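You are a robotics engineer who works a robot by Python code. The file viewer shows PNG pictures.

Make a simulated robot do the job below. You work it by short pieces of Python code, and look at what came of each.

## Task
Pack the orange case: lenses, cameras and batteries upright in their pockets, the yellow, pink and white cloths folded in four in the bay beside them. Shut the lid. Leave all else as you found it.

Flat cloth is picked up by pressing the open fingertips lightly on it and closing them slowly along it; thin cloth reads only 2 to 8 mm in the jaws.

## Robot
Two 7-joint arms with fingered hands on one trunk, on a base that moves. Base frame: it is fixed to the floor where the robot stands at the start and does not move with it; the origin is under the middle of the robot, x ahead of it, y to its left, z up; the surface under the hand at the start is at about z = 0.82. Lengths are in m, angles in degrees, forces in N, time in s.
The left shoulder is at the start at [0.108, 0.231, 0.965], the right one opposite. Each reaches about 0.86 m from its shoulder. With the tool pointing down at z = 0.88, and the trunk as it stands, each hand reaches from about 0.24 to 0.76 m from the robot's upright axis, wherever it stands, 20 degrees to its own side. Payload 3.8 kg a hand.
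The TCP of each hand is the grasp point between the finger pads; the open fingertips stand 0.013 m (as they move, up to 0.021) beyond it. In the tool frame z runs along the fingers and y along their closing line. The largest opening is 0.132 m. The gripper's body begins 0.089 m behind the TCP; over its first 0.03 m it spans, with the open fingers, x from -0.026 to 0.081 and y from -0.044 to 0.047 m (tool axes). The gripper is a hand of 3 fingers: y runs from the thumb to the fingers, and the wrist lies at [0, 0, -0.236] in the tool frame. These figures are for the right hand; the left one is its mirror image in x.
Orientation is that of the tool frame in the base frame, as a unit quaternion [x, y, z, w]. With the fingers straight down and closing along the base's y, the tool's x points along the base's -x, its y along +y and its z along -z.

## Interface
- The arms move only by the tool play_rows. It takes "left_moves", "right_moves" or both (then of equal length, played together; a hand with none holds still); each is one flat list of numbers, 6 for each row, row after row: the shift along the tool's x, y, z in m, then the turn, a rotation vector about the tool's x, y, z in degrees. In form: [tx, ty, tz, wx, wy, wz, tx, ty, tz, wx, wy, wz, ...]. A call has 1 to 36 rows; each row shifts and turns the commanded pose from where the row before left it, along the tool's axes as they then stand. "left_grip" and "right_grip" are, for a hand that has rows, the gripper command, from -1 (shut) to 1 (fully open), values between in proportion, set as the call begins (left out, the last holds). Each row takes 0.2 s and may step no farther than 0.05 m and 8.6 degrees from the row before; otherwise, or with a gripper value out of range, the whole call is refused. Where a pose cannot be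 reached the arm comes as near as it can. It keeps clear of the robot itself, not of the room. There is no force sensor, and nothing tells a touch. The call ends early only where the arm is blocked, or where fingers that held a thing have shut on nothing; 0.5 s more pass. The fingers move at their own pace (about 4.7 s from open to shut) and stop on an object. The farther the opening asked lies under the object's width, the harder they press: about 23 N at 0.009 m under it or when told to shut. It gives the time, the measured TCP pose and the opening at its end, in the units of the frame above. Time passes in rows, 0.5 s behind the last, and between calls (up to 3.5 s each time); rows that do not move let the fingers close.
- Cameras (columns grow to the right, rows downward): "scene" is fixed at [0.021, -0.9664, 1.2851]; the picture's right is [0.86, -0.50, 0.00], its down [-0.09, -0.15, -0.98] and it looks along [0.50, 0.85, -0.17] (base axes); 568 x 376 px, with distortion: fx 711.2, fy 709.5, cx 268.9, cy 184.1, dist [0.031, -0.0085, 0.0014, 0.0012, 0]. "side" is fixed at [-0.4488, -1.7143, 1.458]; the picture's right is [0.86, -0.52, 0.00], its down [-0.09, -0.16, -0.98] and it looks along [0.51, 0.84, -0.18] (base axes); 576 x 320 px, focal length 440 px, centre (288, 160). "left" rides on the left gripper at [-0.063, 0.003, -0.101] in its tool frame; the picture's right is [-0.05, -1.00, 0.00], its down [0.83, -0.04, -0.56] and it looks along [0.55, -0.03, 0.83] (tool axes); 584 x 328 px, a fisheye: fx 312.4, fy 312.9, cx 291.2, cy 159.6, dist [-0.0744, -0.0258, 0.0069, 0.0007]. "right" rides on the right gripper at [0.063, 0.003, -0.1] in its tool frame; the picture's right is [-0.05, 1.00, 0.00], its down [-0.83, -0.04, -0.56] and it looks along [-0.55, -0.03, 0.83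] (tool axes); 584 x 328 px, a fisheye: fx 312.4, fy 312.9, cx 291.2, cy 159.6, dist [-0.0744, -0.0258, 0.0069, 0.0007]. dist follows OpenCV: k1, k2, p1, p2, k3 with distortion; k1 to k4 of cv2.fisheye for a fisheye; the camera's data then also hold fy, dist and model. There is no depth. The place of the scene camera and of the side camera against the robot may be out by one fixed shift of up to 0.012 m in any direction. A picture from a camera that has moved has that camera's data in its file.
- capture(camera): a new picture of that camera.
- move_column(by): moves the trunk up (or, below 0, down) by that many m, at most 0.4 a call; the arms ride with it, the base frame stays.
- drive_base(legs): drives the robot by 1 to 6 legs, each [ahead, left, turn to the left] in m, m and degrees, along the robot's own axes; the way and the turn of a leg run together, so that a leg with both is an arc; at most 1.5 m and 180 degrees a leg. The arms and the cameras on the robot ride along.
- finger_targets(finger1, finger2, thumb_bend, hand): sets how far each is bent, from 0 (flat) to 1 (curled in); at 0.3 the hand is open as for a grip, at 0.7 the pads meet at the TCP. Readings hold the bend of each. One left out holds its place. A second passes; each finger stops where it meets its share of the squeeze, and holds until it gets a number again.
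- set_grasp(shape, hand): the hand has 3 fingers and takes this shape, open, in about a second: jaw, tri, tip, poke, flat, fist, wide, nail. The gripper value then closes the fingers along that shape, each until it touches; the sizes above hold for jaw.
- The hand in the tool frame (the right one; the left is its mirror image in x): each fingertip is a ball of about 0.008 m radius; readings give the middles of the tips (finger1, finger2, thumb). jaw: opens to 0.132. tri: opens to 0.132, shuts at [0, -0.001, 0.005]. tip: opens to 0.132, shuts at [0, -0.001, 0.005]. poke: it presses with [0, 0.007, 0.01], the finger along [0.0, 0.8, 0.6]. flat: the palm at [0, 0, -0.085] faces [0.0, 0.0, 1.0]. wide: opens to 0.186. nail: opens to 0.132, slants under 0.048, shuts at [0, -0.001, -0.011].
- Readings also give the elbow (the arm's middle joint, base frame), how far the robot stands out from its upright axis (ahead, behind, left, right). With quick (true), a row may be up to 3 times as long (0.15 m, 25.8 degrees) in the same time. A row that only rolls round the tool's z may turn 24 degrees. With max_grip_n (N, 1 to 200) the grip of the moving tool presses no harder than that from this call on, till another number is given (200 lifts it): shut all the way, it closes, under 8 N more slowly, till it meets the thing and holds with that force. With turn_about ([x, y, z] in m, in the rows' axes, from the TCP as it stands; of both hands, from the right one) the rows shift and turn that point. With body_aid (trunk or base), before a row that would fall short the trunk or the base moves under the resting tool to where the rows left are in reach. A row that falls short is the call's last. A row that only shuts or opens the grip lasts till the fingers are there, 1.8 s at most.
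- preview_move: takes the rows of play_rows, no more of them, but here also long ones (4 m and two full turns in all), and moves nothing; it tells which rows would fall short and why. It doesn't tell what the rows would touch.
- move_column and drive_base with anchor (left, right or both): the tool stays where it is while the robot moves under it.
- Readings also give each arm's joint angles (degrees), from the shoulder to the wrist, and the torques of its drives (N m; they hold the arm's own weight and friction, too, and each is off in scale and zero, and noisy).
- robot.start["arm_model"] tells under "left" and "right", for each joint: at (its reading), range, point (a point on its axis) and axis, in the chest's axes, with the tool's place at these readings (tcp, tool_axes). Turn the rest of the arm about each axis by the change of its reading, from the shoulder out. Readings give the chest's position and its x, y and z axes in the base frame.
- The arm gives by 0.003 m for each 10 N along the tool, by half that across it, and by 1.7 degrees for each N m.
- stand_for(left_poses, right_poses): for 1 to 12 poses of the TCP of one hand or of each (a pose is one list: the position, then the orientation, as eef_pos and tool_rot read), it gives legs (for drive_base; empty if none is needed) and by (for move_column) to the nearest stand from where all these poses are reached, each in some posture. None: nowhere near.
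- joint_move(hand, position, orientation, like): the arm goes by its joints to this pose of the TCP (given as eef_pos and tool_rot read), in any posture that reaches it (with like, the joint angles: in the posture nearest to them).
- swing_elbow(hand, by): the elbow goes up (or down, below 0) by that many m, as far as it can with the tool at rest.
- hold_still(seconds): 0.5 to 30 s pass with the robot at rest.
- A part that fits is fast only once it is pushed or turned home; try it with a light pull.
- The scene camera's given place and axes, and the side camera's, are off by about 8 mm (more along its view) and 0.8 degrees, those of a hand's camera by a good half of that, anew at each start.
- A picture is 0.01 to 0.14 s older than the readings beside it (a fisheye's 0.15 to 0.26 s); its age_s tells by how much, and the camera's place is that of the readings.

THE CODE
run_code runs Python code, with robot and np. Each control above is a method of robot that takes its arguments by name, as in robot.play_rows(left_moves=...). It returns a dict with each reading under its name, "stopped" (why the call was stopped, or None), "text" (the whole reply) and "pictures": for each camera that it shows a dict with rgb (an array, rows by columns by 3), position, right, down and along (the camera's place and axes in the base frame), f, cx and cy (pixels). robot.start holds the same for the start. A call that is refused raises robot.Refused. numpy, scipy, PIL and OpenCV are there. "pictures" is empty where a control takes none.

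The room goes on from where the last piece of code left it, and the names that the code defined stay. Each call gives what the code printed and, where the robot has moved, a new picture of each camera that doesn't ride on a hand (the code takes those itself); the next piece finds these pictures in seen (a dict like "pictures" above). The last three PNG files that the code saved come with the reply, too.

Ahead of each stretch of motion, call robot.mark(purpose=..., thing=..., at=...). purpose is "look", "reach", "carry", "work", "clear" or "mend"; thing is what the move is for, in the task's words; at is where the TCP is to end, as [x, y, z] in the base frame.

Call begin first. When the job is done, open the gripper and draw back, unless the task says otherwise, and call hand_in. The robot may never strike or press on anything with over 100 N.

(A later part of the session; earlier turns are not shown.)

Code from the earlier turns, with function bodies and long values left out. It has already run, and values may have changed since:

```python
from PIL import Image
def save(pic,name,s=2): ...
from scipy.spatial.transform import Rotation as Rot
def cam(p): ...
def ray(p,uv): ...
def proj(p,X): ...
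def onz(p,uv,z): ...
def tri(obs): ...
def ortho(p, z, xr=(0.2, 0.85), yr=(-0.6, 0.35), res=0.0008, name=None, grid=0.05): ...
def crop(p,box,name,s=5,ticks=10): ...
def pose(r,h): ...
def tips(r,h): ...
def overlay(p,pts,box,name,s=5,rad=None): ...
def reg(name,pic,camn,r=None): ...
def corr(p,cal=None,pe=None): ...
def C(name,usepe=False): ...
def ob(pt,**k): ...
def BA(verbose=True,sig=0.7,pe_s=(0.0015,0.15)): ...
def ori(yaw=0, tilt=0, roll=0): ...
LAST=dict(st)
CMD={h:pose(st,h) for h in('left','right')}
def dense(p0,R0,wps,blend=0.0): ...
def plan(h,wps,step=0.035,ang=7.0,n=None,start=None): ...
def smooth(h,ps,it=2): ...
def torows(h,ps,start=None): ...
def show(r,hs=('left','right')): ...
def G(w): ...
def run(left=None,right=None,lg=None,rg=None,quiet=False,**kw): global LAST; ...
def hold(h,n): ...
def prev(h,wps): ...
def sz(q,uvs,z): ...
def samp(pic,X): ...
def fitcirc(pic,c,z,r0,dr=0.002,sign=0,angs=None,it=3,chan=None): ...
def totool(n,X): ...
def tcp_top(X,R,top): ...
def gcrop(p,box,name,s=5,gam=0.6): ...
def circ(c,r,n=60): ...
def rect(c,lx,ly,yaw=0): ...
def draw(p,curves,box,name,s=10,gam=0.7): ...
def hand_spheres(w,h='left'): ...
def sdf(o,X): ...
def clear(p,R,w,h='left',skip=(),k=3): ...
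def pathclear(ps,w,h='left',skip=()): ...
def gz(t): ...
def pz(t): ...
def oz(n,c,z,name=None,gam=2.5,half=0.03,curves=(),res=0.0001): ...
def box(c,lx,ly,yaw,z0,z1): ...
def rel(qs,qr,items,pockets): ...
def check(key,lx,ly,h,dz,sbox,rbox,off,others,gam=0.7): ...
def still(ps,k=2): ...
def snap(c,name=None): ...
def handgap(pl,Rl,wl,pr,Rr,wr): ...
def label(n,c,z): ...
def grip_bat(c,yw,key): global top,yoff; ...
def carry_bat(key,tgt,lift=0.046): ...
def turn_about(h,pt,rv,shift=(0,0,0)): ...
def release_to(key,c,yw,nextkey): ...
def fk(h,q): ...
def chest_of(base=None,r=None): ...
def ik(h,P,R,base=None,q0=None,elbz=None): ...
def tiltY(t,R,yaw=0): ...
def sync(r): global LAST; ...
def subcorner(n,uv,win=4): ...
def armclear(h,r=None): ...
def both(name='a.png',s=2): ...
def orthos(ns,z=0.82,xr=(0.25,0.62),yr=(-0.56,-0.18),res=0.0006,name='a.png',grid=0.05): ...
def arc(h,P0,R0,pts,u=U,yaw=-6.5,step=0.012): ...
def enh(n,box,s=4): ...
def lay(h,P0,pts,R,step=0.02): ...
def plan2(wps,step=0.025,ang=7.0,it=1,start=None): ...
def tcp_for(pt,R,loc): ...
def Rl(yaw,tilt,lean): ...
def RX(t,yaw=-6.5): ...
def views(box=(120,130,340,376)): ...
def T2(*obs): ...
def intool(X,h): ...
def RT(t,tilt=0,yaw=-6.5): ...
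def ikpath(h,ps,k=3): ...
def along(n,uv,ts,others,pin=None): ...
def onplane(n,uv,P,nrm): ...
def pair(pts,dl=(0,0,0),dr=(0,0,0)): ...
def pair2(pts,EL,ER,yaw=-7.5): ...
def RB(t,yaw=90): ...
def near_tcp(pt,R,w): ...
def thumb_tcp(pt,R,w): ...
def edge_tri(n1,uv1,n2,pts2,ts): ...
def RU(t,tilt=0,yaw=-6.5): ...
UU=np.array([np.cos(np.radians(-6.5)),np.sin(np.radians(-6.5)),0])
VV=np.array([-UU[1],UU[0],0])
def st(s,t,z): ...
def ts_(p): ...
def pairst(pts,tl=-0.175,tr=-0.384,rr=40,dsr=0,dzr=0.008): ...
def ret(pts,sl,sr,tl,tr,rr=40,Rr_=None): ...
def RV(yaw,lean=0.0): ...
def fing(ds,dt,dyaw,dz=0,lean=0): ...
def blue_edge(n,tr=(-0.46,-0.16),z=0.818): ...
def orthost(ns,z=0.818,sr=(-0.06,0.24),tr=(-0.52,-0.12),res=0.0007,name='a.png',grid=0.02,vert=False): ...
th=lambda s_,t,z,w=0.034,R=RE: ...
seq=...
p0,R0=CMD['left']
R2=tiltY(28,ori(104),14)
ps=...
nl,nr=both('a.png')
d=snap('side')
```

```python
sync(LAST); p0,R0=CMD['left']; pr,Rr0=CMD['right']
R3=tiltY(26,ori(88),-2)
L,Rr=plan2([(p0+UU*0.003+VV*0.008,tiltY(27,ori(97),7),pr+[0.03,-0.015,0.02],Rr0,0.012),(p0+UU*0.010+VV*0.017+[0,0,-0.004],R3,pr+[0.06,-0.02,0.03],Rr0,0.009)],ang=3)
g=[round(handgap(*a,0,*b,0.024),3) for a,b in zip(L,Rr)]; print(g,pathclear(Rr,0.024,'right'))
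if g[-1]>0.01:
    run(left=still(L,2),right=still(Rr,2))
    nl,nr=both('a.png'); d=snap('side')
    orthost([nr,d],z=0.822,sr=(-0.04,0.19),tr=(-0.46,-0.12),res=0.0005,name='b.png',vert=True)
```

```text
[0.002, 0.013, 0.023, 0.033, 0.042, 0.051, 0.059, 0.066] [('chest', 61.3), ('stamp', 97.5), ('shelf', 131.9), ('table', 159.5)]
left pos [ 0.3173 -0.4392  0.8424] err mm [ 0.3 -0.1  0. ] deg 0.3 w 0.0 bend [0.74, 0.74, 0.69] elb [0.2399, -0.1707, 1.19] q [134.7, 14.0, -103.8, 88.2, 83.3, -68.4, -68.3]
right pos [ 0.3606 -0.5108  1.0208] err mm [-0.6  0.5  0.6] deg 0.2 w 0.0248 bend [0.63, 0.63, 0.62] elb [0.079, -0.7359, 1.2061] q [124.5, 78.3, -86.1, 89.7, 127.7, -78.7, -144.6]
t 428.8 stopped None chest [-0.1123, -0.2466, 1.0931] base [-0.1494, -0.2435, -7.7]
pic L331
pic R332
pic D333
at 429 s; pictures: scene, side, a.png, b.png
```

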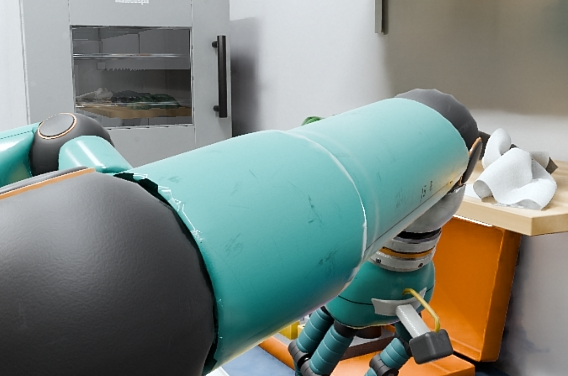

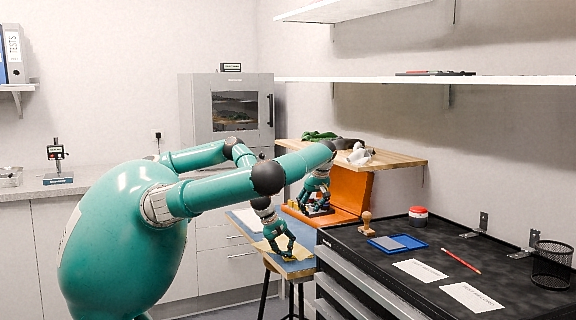

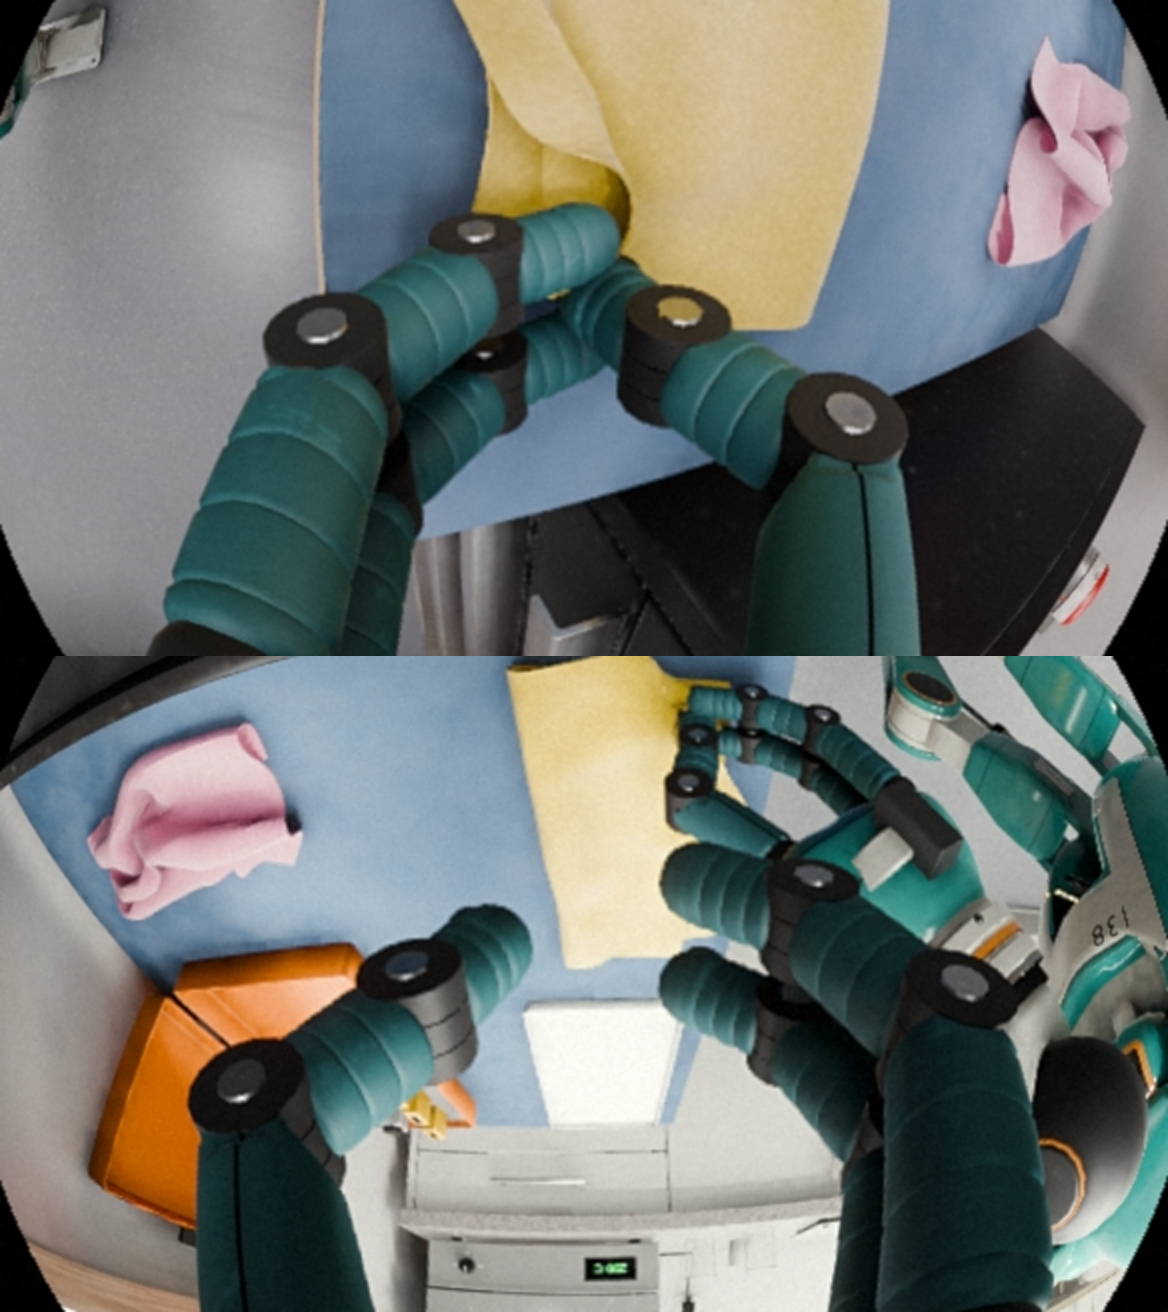

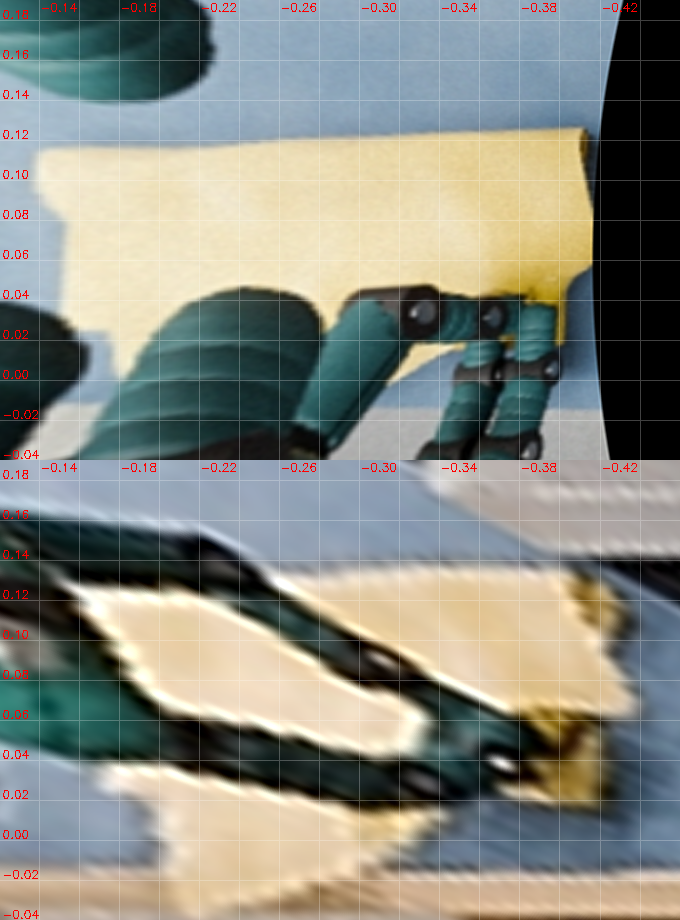

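```python
def RP(tilt,lean=0,dyaw=0):
    """closing along t, fingers on the left; tilt: wrist to the left; lean: wrist toward the robot"""
    return tiltY(lean,tiltY(tilt,ori(-6.5+dyaw),-96.5),-6.5)
print(RP(20,10).apply([0,0,1]).round(2),RP(20,10).apply([0,1,0]).round(2))
tT=-0.17
pts=[(0.03,1.11,0),(0.035,1.065,0),(0.0,1.035,4),(-0.07,0.982,12),(-0.14,0.935,20),(-0.14,0.918,22),(-0.105,0.904,24),(-0.07,0.878,27),(-0.04,0.842,28)]
for h,s_,lean,dy,q in [('left',0.18,15,18,[140,50,-90,90,110,-90,-150]),('left',0.18,15,28,[140,50,-90,90,110,-90,-150]),('right',-0.025,-5,0,[140,50,-90,90,110,-90,-40])]:
    print(h,dy)
    for dt,z,tl in pts:
        P=st(s_,tT+dt,z);Rq=RP(tl,lean,dy); o=ik(h,P,Rq,q0=q); q=o[0]; print('  ',o[0].astype(int),o[1],ts_(o[2]),clear(P,Rq,0,h,k=1))
```

```text
[ 0.12 -0.36 -0.93] [ 0.17  0.93 -0.34]
left 18
   [ 137   58  -83   91   90  -88 -172] 67.4 [-0.1001  0.0916  1.255 ] [('shelf', 69.0)]
   [ 137   59  -90   95   90  -81 -172] 60.2 [-0.1008  0.0976  1.253 ] [('shelf', 38.5)]
   [ 134   57  -90   94   90  -76 -172] 51.7 [-0.0895  0.0868  1.24  ] [('shelf', 26.8)]
   [ 130   51  -91   92   90  -65 -172] 39.1 [-0.0703  0.0598  1.216 ] [('shelf', 34.0)]
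   [ 127   43  -94   87   90  -52 -172] 31.3 [-0.0543  0.0254  1.192 ] [('shelf', 73.7)]
   [ 127   44  -97   88   90  -47 -172] 30.3 [-0.0546  0.0284  1.189 ] [('table', 82.5)]
   [ 128   49 -104   93   90  -40 -172] 32.2 [-0.0628  0.0556  1.198 ] [('table', 68.5)]
   [ 131   52 -116   97   90  -26 -172] 34.2 [-0.0725  0.0706  1.212 ] [('table', 42.4)]
   [ 134   51 -129   97   90  -14 -172] 33.7 [-0.073   0.0655  1.219 ] [('table', 6.4)]
left 28
   [ 132   56  -74   84   90  -95 -172] 46.0 [-0.0873  0.085   1.235 ] [('shelf', 64.4)]
   [ 130   58  -79   88   90  -89 -172] 39.6 [-0.0863  0.0942  1.226 ] [('shelf', 42.0)]
   [ 127   55  -78   88   90  -85 -172] 31.9 [-0.0761  0.0843  1.21  ] [('shelf', 31.6)]
   [ 122   49  -79   85   90  -74 -172] 21.5 [-0.059   0.0581  1.181 ] [('shelf', 39.7)]
   [ 119   42  -82   81   90  -62 -172] 16.4 [-0.0464  0.0263  1.155 ] [('shelf', 80.0)]
   [ 118   43  -84   83   90  -58 -172] 16.6 [-0.047   0.0323  1.149 ] [('table', 83.3)]
   [ 117   49  -87   88   90  -52 -172] 19.9 [-0.055   0.0666  1.151 ] [('table', 69.3)]
   [ 118   54  -95   93   90  -42 -172] 24.8 [-0.0663  0.0955  1.155 ] [('table', 43.4)]
   [ 120   56 -106   95   90  -31 -172] 27.5 [-0.0715  0.106   1.163 ] [('table', 7.4)]
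right 0
   [149  22 -84  62 129 -99 -17] 0.0 [-0.1153 -0.4113  1.288 ] [('shelf', 229.9)]
   [146  22 -86  68 127 -94 -14] 0.0 [-0.1038 -0.415   1.272 ] [('shelf', 222.4)]
   [144  26 -88  76 125 -93 -13] 0.0 [-0.0961 -0.4383  1.266 ] [('tray', 201.9)]
   [141  32 -93  88 121 -92 -11] 0.0 [-0.0847 -0.4763  1.254 ] [('table', 149.4)]
   [138  37 -99  97 116 -92 -10] 0.0 [-0.0782 -0.5067  1.241 ] [('table', 102.0)]
   [ 137   35 -100   97  115  -92  -10] 0.0 [-0.0744 -0.4962  1.232 ] [('table', 85.1)]
   [ 136   27 -101   89  115  -93   -9] 0.0 [-0.0712 -0.4536  1.218 ] [('table', 71.2)]
   [ 134   17 -102   80  115  -94  -10] 0.0 [-0.0738 -0.4046  1.193 ] [('table', 45.9)]
   [ 131    9 -103   71  114  -94  -11] 0.0 [-0.0791 -0.3669  1.161 ] [('table', 15.2)]
at 429 s; pictures: none, as the robot has not moved
```

```python
print(ts_(CMD['left'][0]))
R4=tiltY(32,ori(92),2)
L=smooth('left',plan('left',[(st(0.0,-0.409,0.846),R4,0.01),(st(-0.028,-0.408,0.829),R4,0.008)]))
print(len(L),min(handgap(*a,0.04,*CMD['right'],0.024) for a in L),robot.preview_move(left_moves=torows('left',L))['text'][:100])
robot.mark(purpose='mend',thing='yellow cloth corner',at=L[-1][0].round(3).tolist())
run(left=still(L,1),quiet=True)
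run(left=hold('left',7),lg=G(0.04))
nl,nr=both('a.png'); d=snap('side')
orthost([nr,d],z=0.82,sr=(-0.06,0.17),tr=(-0.46,-0.12),res=0.0005,name='b.png',vert=True)
```

```text
[ 0.0344 -0.4004  0.8424]
9 0.07342900983737456 every row is in reach
left fingertips at the last pose, as now bent (base frame): [[0.258, -0.427, 0
left pos [ 0.2545 -0.4391  0.8289] err mm [ 0.4  0.5 -0.1] deg 0.1 w 0.04 bend [0.58, 0.58, 0.58] elb [0.214, -0.2091, 1.1951] q [138.1, 6.4, -105.2, 95.8, 79.0, -73.1, -48.3]
t 433.2 stopped None chest [-0.1128, -0.2467, 1.0945] base [-0.1494, -0.2435, -7.7]
pic L334
pic R335
pic D336
at 433 s; pictures: scene, side, a.png, b.png
```

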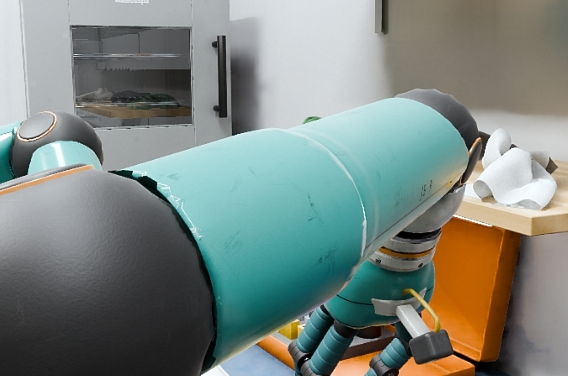

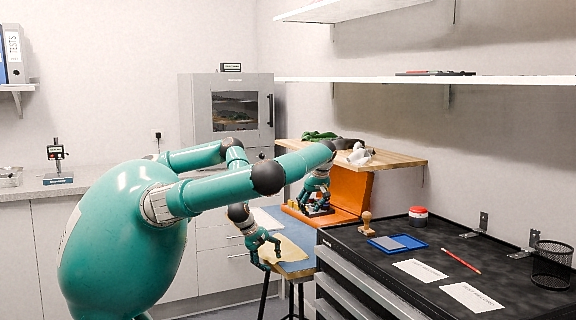

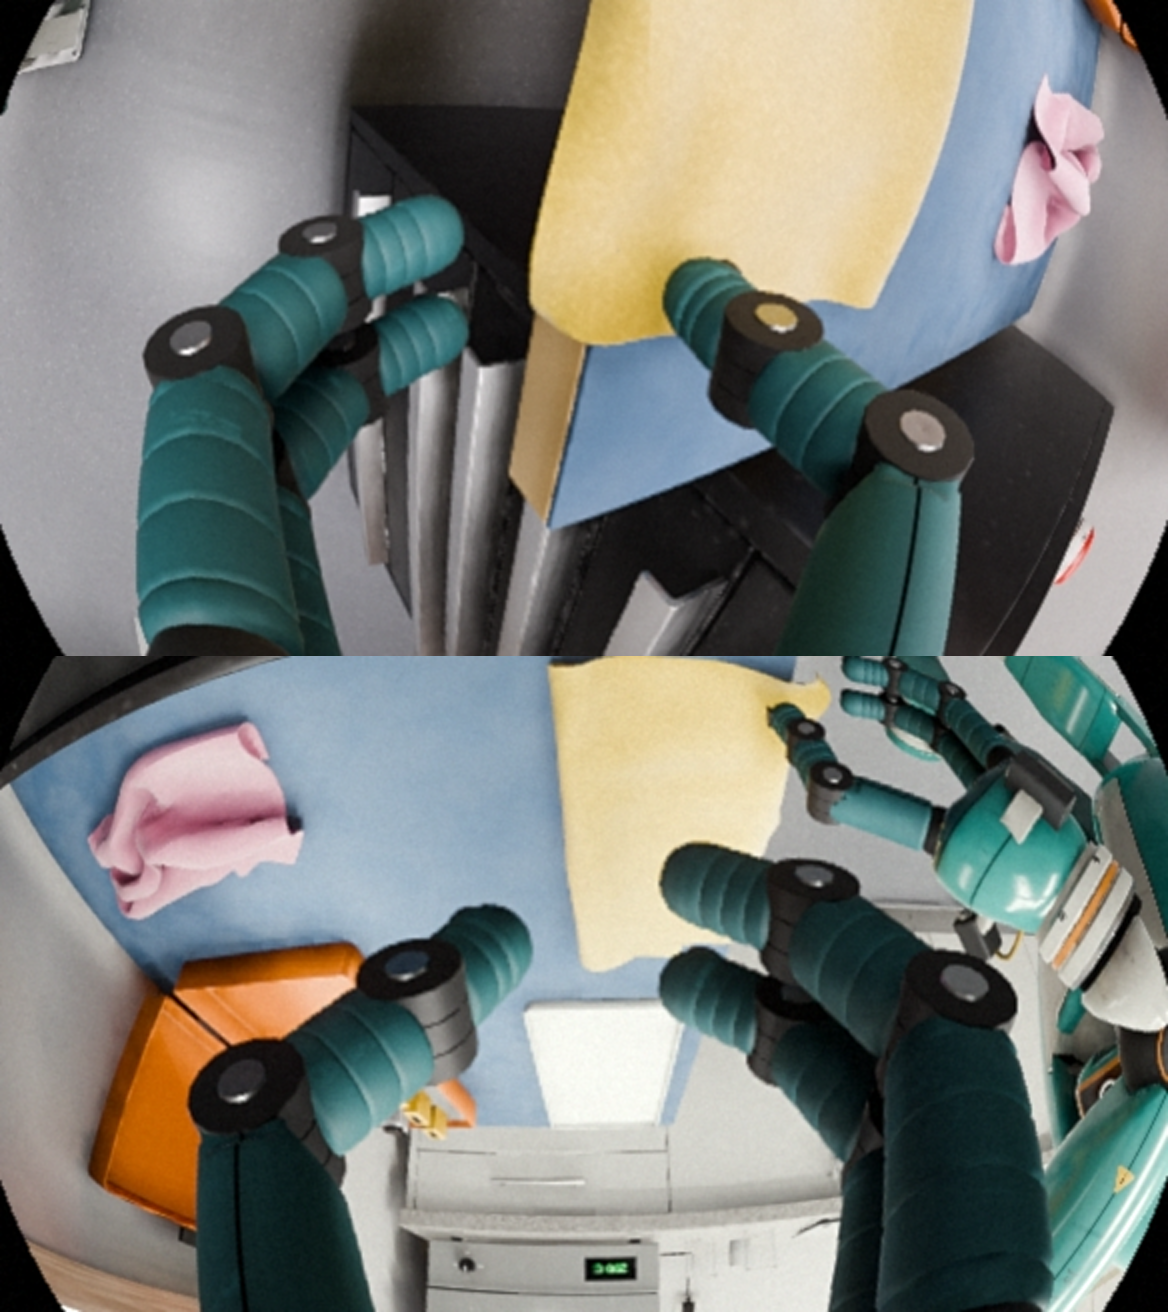

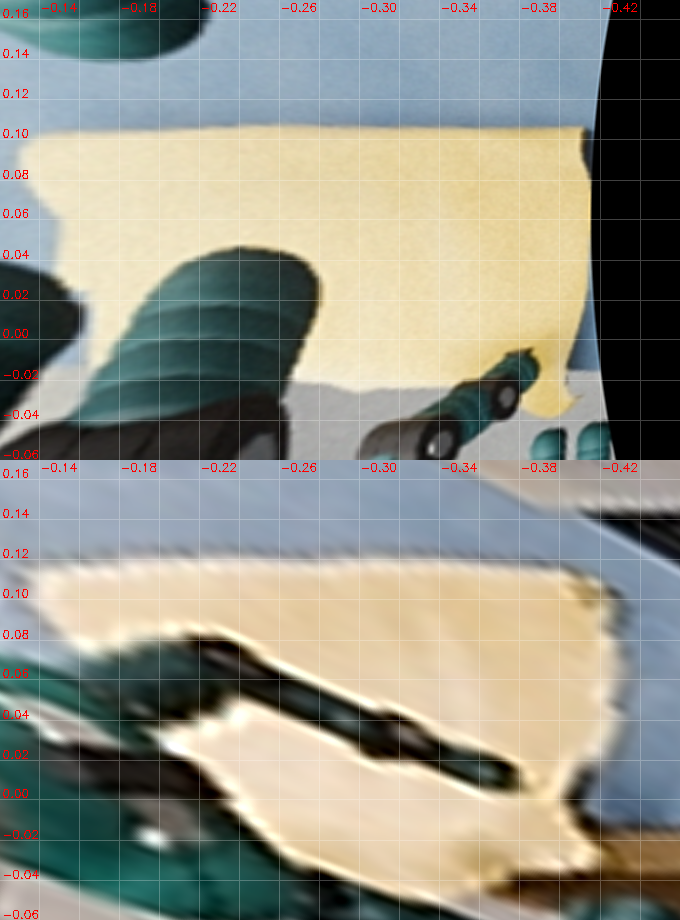

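```python
RLE=tiltY(33,ori(83.5),-6.5); RRE=tiltY(33,ori(-96.5),-6.5)
L=smooth('left',plan('left',[(st(-0.035,-0.395,0.845),R4,0.012),(st(-0.035,-0.33,0.87),RLE,0.022),(st(-0.03,-0.215,0.868),RLE,0.024)]))
Rr=smooth('right',plan('right',[(st(0.06,-0.455,0.99),tiltY(8,Rot.from_euler('x',12,degrees=True)*ori(20),-6.5)),(st(0.015,-0.43,0.93),tiltY(20,ori(-45),-6.5)),(st(-0.035,-0.40,0.868),RRE)],ang=11))
N=max(len(L),len(Rr)); LL=L+[L[-1]]*(N-len(L))
print(len(L),len(Rr),[round(handgap(*a,0.04,*b,0.035),2) for a,b in zip(LL,Rr)],pathclear(Rr,0.04,'right'),ikpath('right',Rr,6))
print(robot.preview_move(left_moves=torows('left',LL),right_moves=torows('right',Rr))['text'][:200])
```

```text
11 17 [0.12, 0.11, 0.11, 0.11, 0.11, 0.11, 0.11, 0.12, 0.13, 0.13, 0.12, 0.1, 0.08, 0.07, 0.06, 0.04, 0.04] [('chest', 40.2), ('table', 54.4), ('stamp', 112.7), ('shelf', 139.0)] [(5, [133, 79, -96, 106, 114, -72, -67], 0.0, [0.072, -0.73, 1.231]), (11, [130, 75, -96, 130, 84, -71, 32], 0.0, [0.091, -0.72, 1.222]), (16, [163, 38, -147, 144, 44, -43, 149], 6.3, [0.121, -0.521, 1.347])]
right hand would fall short: row 17 (row 17: joint 3, 4 at its end (1 is at the shoulder); short by 0.015 m and 10.0 degrees; the last pose is in reach with the trunk moved by -0.2 m; with body_aid th
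at 433 s; pictures: scene, side
```

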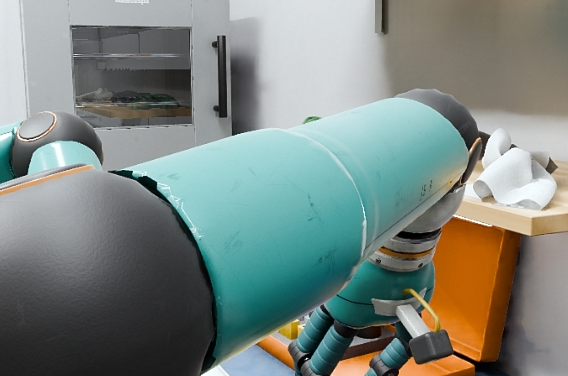

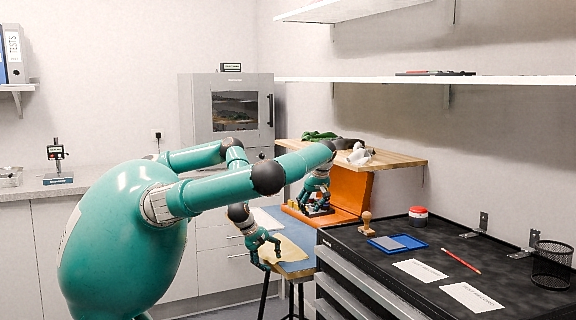

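```python
Image.fromarray(np.hstack([enh('L334',(240,90,340,190),6),enh('R335',(365,0,440,75),8)])).save('a.png')
Image.fromarray(enh('D336',(245,225,315,280),14)).save('b.png')
for uv in [(405,11),(415,19),(412,28)]:
    o,dd=ray(C('R335'),[uv]); print(uv)
    for z in (0.825,0.815,0.805,0.795,0.785):
        X=onz(C('R335'),[uv],z)[0]; print('  ',ts_(X),np.ravel(proj(C('L334'),X+UU*0.006-VV*0.004)).round(0))
```

```text
(405, 11)
   [-0.023  -0.4096  0.825 ] [295. 155.]
   [-0.0272 -0.4037  0.815 ] [277. 133.]
   [-0.0314 -0.3978  0.805 ] [260. 112.]
   [-0.0357 -0.3919  0.795 ] [244.  92.]
   [-0.0399 -0.386   0.785 ] [229.  74.]
(415, 19)
   [-0.0359 -0.4009  0.825 ] [272. 139.]
   [-0.0406 -0.3946  0.815 ] [252. 115.]
   [-0.0454 -0.3883  0.805 ] [233.  93.]
   [-0.0501 -0.3821  0.795 ] [216.  72.]
   [-0.0548 -0.3758  0.785 ] [201.  54.]
(412, 28)
   [-0.0348 -0.3885  0.825 ] [279. 109.]
   [-0.0395 -0.3818  0.815 ] [259.  84.]
   [-0.0442 -0.3751  0.805 ] [240.  62.]
   [-0.0489 -0.3683  0.795 ] [223.  41.]
   [-0.0536 -0.3616  0.785 ] [207.  23.]
at 433 s; pictures: a.png, b.png
```

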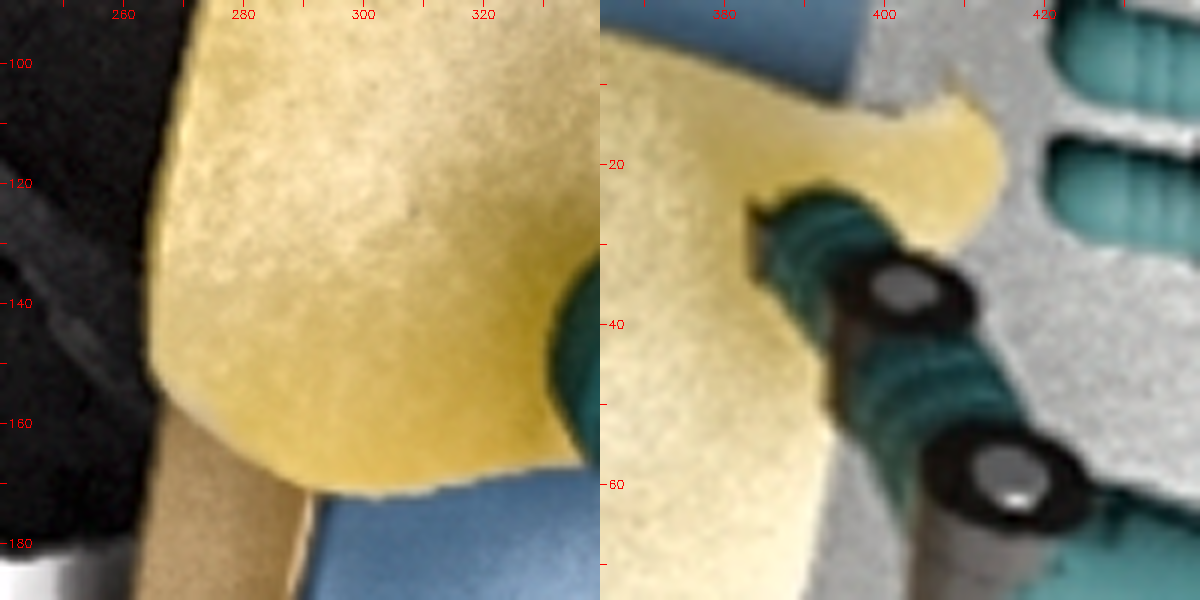

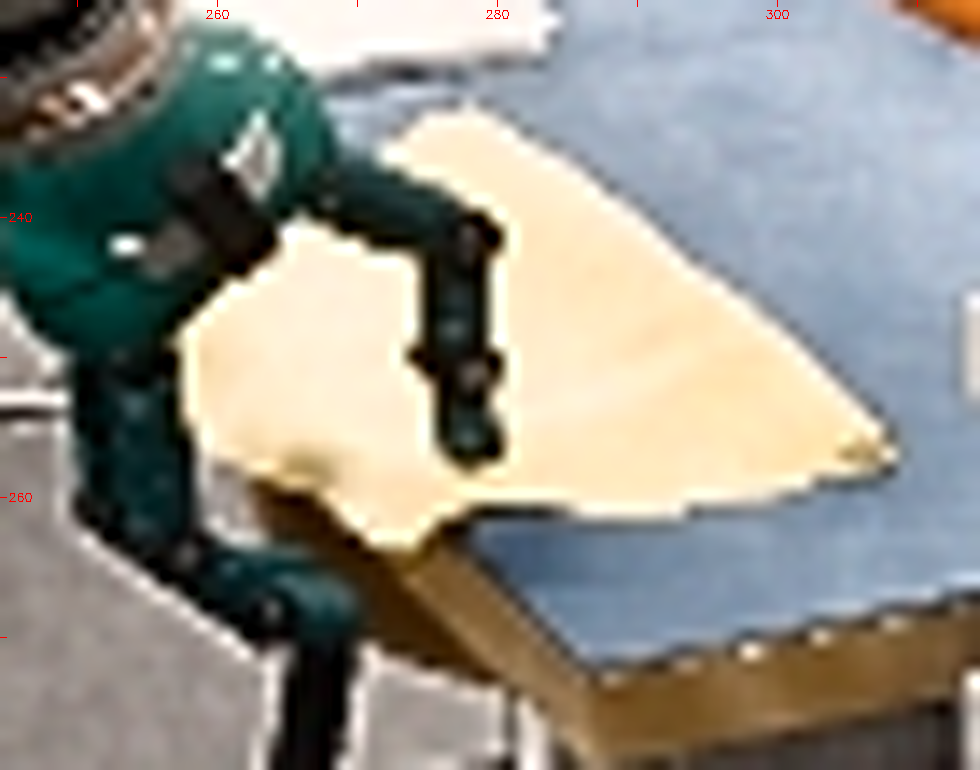

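```python
RRE=tiltY(28,ori(-96.5),-6.5)
L=smooth('left',plan('left',[(st(-0.037,-0.39,0.85),R4,0.012),(st(-0.035,-0.32,0.868),RLE,0.022),(st(-0.03,-0.195,0.86),RLE,0.024)]))
Rr=smooth('right',plan('right',[(st(0.06,-0.455,0.99),tiltY(8,Rot.from_euler('x',12,degrees=True)*ori(20),-6.5)),(st(0.02,-0.43,0.92),tiltY(18,ori(-45),-6.5)),(st(-0.018,-0.395,0.85),RRE)],ang=11))
N=max(len(L),len(Rr)); LL=L+[L[-1]]*(N-len(L))
g=min(handgap(*a,0.04,*b,0.07) for a,b in zip(LL,Rr)); print(len(L),len(Rr),g,pathclear(Rr,0.08,'right'),ikpath('right',Rr,16))
tx=robot.preview_move(left_moves=torows('left',LL),right_moves=torows('right',Rr))['text'][:200]; print(tx)
if g>0.03 and tx.startswith('every'):
    robot.mark(purpose='reach',thing='yellow cloth corners',at=st(-0.018,-0.395,0.85).round(3).tolist())
    run(left=still(LL,3),right=still(Rr,3),rg=G(0.08),quick=True)
    nl,nr=both('a.png'); d=snap('side')
    orthost([nl,nr],z=0.82,sr=(-0.06,0.13),tr=(-0.46,-0.12),res=0.0005,name='b.png',vert=True)
```

```text
13 17 0.052946477615814454 [('chest', 21.5), ('table', 42.1), ('stamp', 111.7), ('shelf', 138.0)] [(15, [109, 68, -85, 139, 61, -80, 89], 0.0, [0.126, -0.715, 1.142]), (16, [106, 64, -85, 140, 56, -84, 103], 0.0, [0.137, -0.707, 1.123])]
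every row is in reach
left fingertips at the last pose, as now bent (base frame): [[0.258, -0.214, 0.841], [0.255, -0.237, 0.841], [0.303, -0.231, 0.873]]
right fingertips at the last pose, as now ben
left pos [ 0.2764 -0.2277  0.8603] err mm [0.2 0.  0.3] deg 0.1 w 0.04 bend [0.58, 0.58, 0.58] elb [0.2511, -0.0151, 1.2581] q [141.9, 43.5, -117.3, 139.6, 58.0, -68.5, -44.8]
right pos [ 0.2655 -0.4276  0.8501] err mm [0.  0.2 0.1] deg 0.2 w 0.079 bend [0.46, 0.46, 0.47] elb [0.1428, -0.6791, 1.198] q [126.7, 62.9, -107.6, 140.5, 56.7, -70.6, 112.2]
t 437.5 stopped None chest [-0.1121, -0.2467, 1.0924] base [-0.1494, -0.2435, -7.7]
pic L337
pic R338
pic D339
at 438 s; pictures: scene, side, a.png, b.png
```

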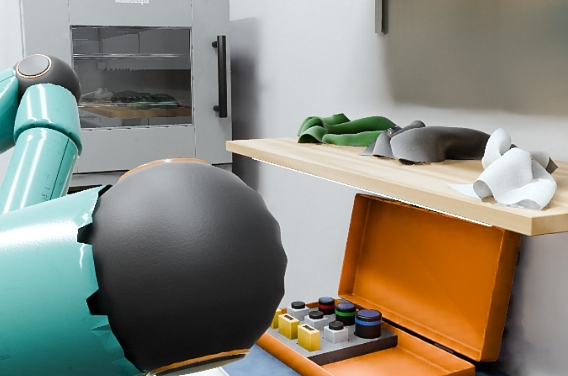

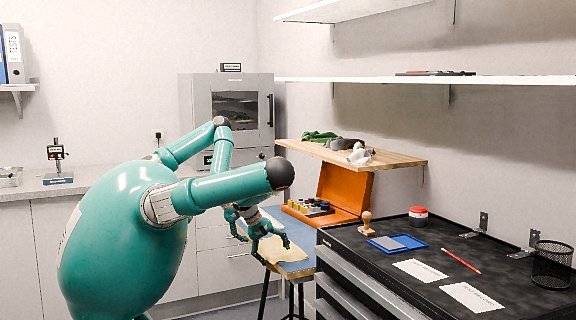

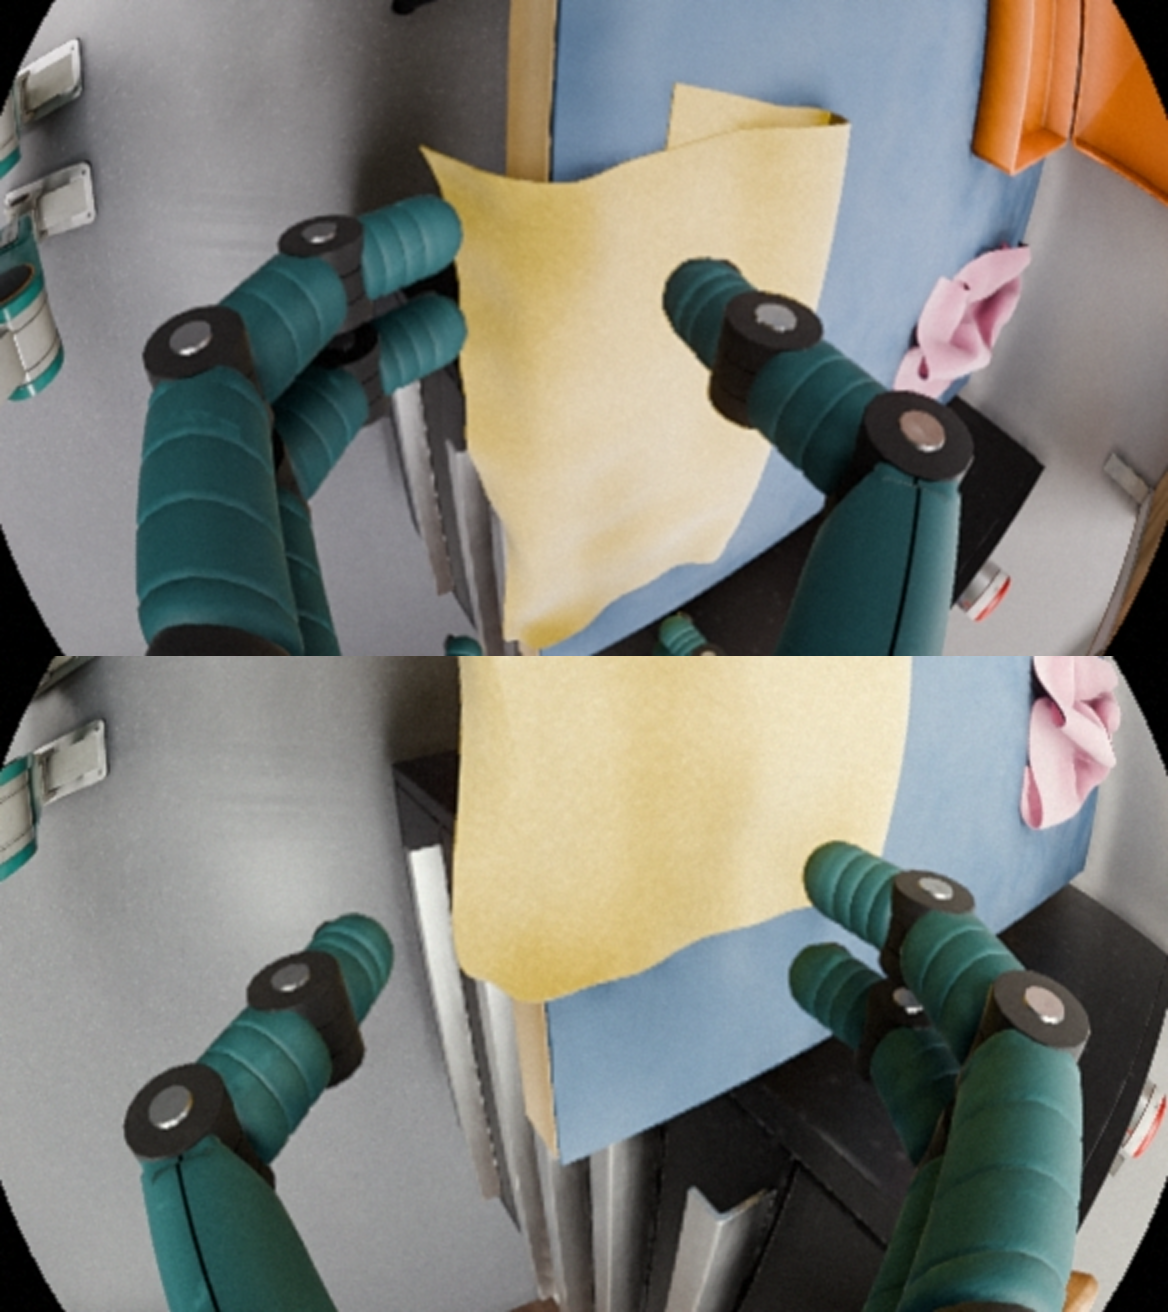

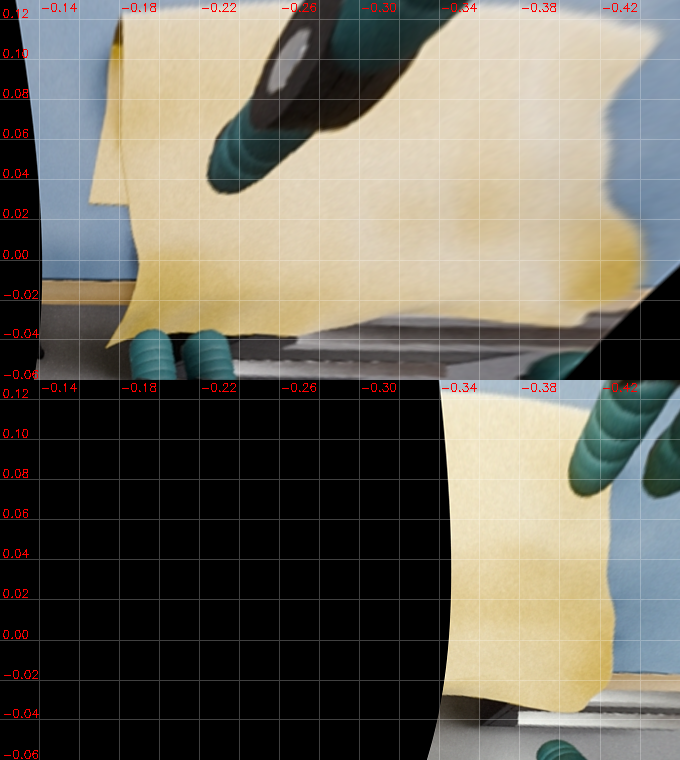

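```python
EL_,ER_=-0.010,-0.017
def NL(s_,t,z,tl,w): 
    R=tiltY(tl,ori(83.5),-6.5); return (tcp_for(st(s_,t,z),R,[0,w/2+0.008,0.005]),R)
def NR(s_,t,z,tl,w):
    R=tiltY(tl,ori(-96.5),-6.5); return (tcp_for(st(s_,t,z),R,[0,-(w/2+0.008),0.004]),R)
tL,tR=-0.198,-0.404
wps=[NL(-0.066,tL,0.812,32,0.065)+NR(-0.060,tR,0.808,29,0.079)+(0.008,),
     NL(-0.056,tL,0.786,32,0.078)+NR(-0.052,tR,0.786,31,0.079)+(0.008,),
     NL(EL_-0.011,tL,0.784,32,0.078)+NR(ER_-0.011,tR,0.785,32,0.079)+(0.009,)]
L,Rr=plan2(wps,it=1)
print(len(L),min(handgap(*a,0.078,*b,0.079) for a,b in zip(L,Rr)),pathclear(Rr,0.08,'right',skip=('table',)))
tx=robot.preview_move(left_moves=torows('left',L),right_moves=torows('right',Rr))['text'][:200]; print(tx)
if tx.startswith('every'):
    run(left=still(L,2),right=still(Rr,2),lg=G(0.078))
    for h in ('left','right'): print([ts_(x) for x in tips(LAST,h)])
    nl,nr=both('a.png')
```

```text
11 0.05472081385621836 [('chest', 101.7), ('tray', 231.8), ('stamp', 244.6), ('wallF', 285.5)]
every row is in reach
left fingertips at the last pose, as now bent (base frame): [[0.303, -0.222, 0.794], [0.3, -0.246, 0.794], [0.349, -0.239, 0.825]]
right fingertips at the last pose, as now bent 
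left pos [ 0.3229 -0.2355  0.8132] err mm [1.1 0.4 0.1] deg 0.2 w 0.078 bend [0.47, 0.46, 0.47] elb [0.2671, -0.0189, 1.2228] q [134.9, 41.5, -121.6, 128.5, 52.6, -62.3, -49.5]
right pos [ 0.2921 -0.4402  0.814 ] err mm [-0.3 -0.3  0.4] deg 0.3 w 0.079 bend [0.46, 0.46, 0.47] elb [0.1501, -0.682, 1.1691] q [119.9, 61.4, -110.9, 136.1, 44.2, -69.1, 114.2]
t 440.2 stopped None chest [-0.1127, -0.2468, 1.0948] base [-0.1494, -0.2435, -7.7]
[array([-0.0203, -0.1854,  0.7848]), array([-0.0195, -0.21  ,  0.7847]), array([ 0.0601, -0.1978,  0.835 ])]
[array([ 0.0535, -0.3923,  0.8349]), array([ 0.0532, -0.4157,  0.835 ]), array([-0.0292, -0.4037,  0.7846])]
pic L340
pic R341
at 440 s; pictures: scene, side, a.png
```

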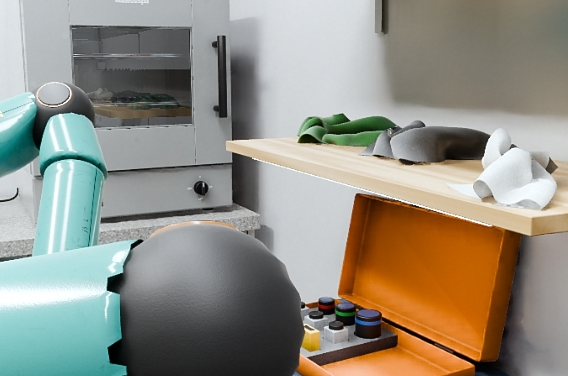

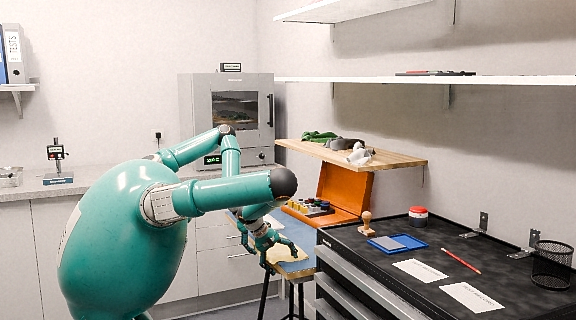

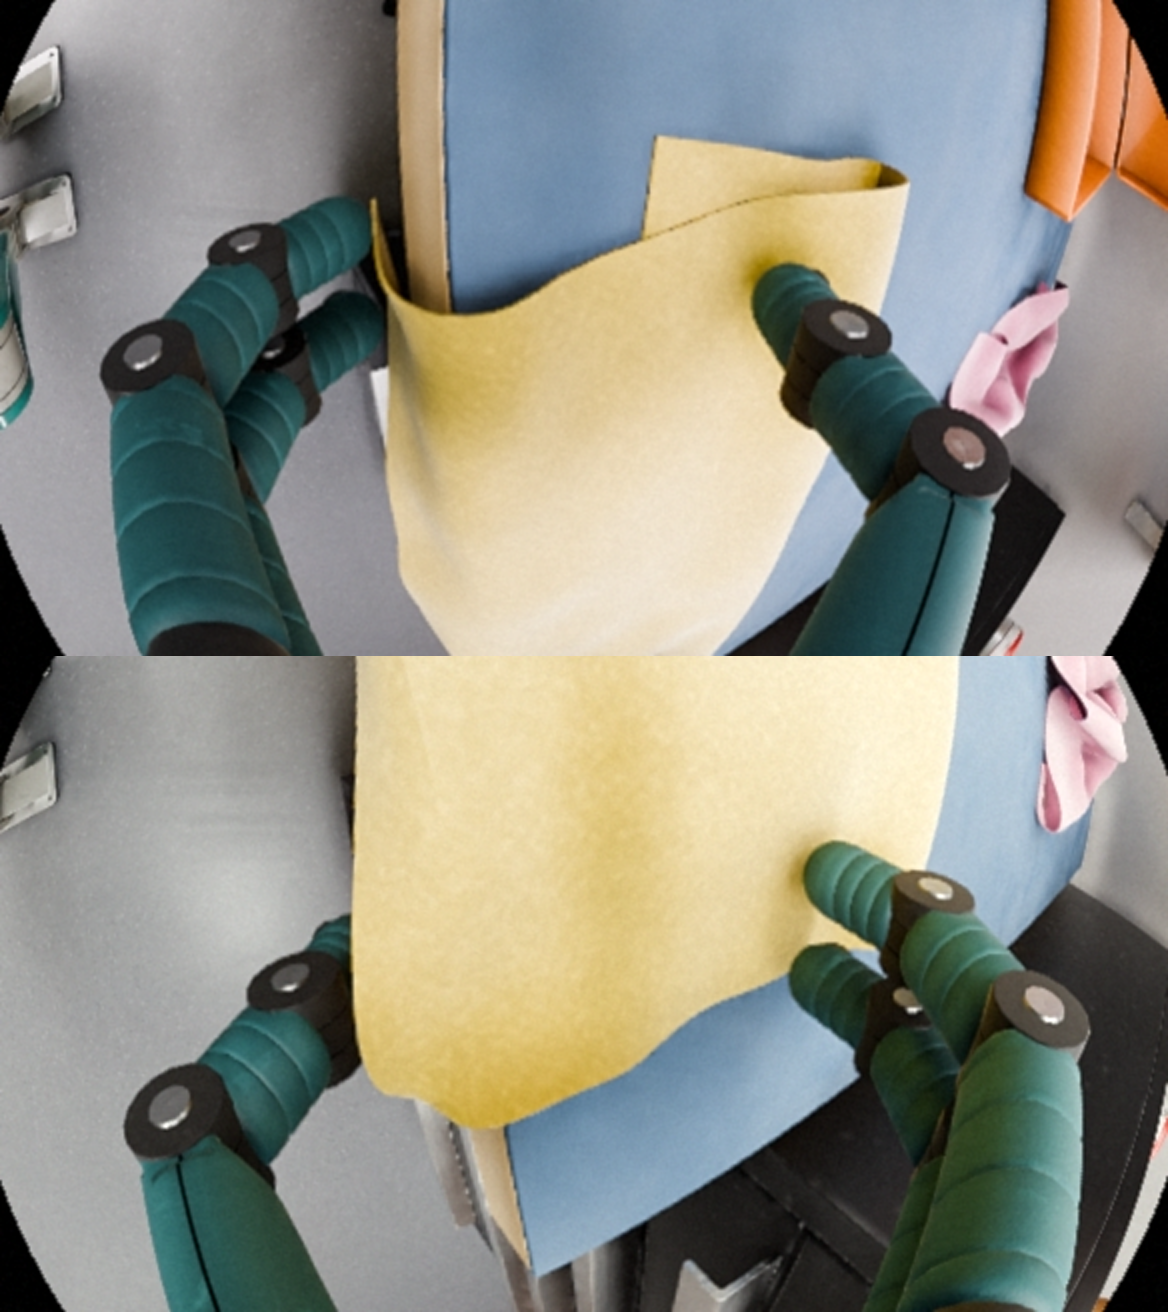

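```python
wps=[NL(-0.030,-0.205,0.783,32,0.078)+NR(-0.029,-0.392,0.785,32,0.079)+(0.014,),
     NL(-0.026,-0.229,0.784,32,0.078)+NR(-0.028,-0.373,0.787,32,0.079)+(0.014,),
     NL(-0.0215,-0.229,0.796,32,0.078)+NR(-0.028,-0.373,0.799,31,0.079)+(0.014,)]
L1,R1_=plan2(wps,it=0)
L2=[];R2_=[]
for i in range(1,15):
    w=max(0,0.078-0.0056*(i+0.5)); k=[0,5,9,14]
    tl=np.interp(i,k,[32,30,27,24])
    L2.append(NL(np.interp(i,k,[-0.0215,-0.0215,-0.022,-0.023]),np.interp(i,k,[-0.229,-0.21,-0.197,-0.197]),np.interp(i,k,[0.796,0.809,0.818,0.829]),tl,w))
    R2_.append(NR(np.interp(i,k,[-0.028,-0.028,-0.029,-0.03]),np.interp(i,k,[-0.373,-0.392,-0.406,-0.406]),np.interp(i,k,[0.799,0.811,0.82,0.831]),tl-2,w))
g=min(handgap(*a,0.06,*b,0.06) for a,b in zip(L1+L2,R1_+R2_)); print(g)
tx=robot.preview_move(left_moves=torows('left',L1+L2),right_moves=torows('right',R1_+R2_))['text'][:200]; print(tx)
if tx.startswith('every') and g>0.01:
    run(left=L1,right=R1_,quiet=True)
    run(left=L2[:9],right=R2_[:9],lg=G(0.028),rg=G(0.028))
    for h in ('left','right'): print([ts_(x) for x in tips(LAST,h)])
    nl,nr=both('a.png')
```

```text
-0.005731973129915514
every row is in reach
left fingertips at the last pose, as now bent (base frame): [[0.25, -0.215, 0.813], [0.247, -0.239, 0.813], [0.334, -0.237, 0.853]]
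right fingertips at the last pose, as now bent
at 440 s; pictures: scene, side
```

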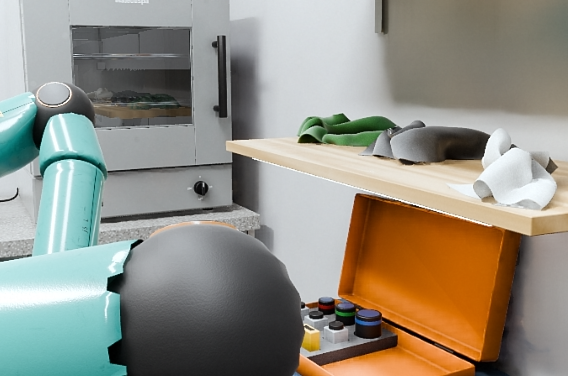

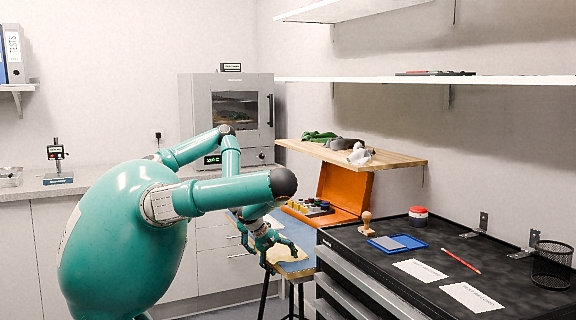

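```python
print(len(L1),len(R1_))
cr=CMD['right']
A=[(L1,[cr]*len(L1)),(L2[:9],[cr]*(9-len(R1_))+R1_)]
g=min(handgap(*a,0.06,*b,0.07) for La,Ra in A for a,b in zip(La,Ra)); print(g)
if g>0.008:
    run(left=L1,quiet=True)
    run(left=A[1][0],right=A[1][1],lg=G(0.028),quiet=True)
    run(right=still(R2_[:9],1),rg=G(0.028))
    for h in ('left','right'): print([ts_(x) for x in tips(LAST,h)])
    nl,nr=both('a.png')
```

```text
4 4
0.025048220484915652
right pos [ 0.2702 -0.4398  0.8317] err mm [ 0.2 -0.4 -0.5] deg 0.2 w 0.0215 bend [0.65, 0.65, 0.64] elb [0.138, -0.69, 1.188] q [125.3, 64.9, -108.8, 137.9, 57.9, -67.1, 107.9]
t 446.8 stopped None chest [-0.1111, -0.247, 1.0898] base [-0.1494, -0.2435, -7.7]
[array([-0.0227, -0.1851,  0.8164]), array([-0.0235, -0.2098,  0.8181]), array([ 0.018 , -0.1966,  0.8378])]
[array([ 0.0053, -0.395 ,  0.8356]), array([ 0.0057, -0.4191,  0.8353]), array([-0.0258, -0.4068,  0.8215])]
pic L342
pic R343
at 447 s; pictures: scene, side, a.png
```

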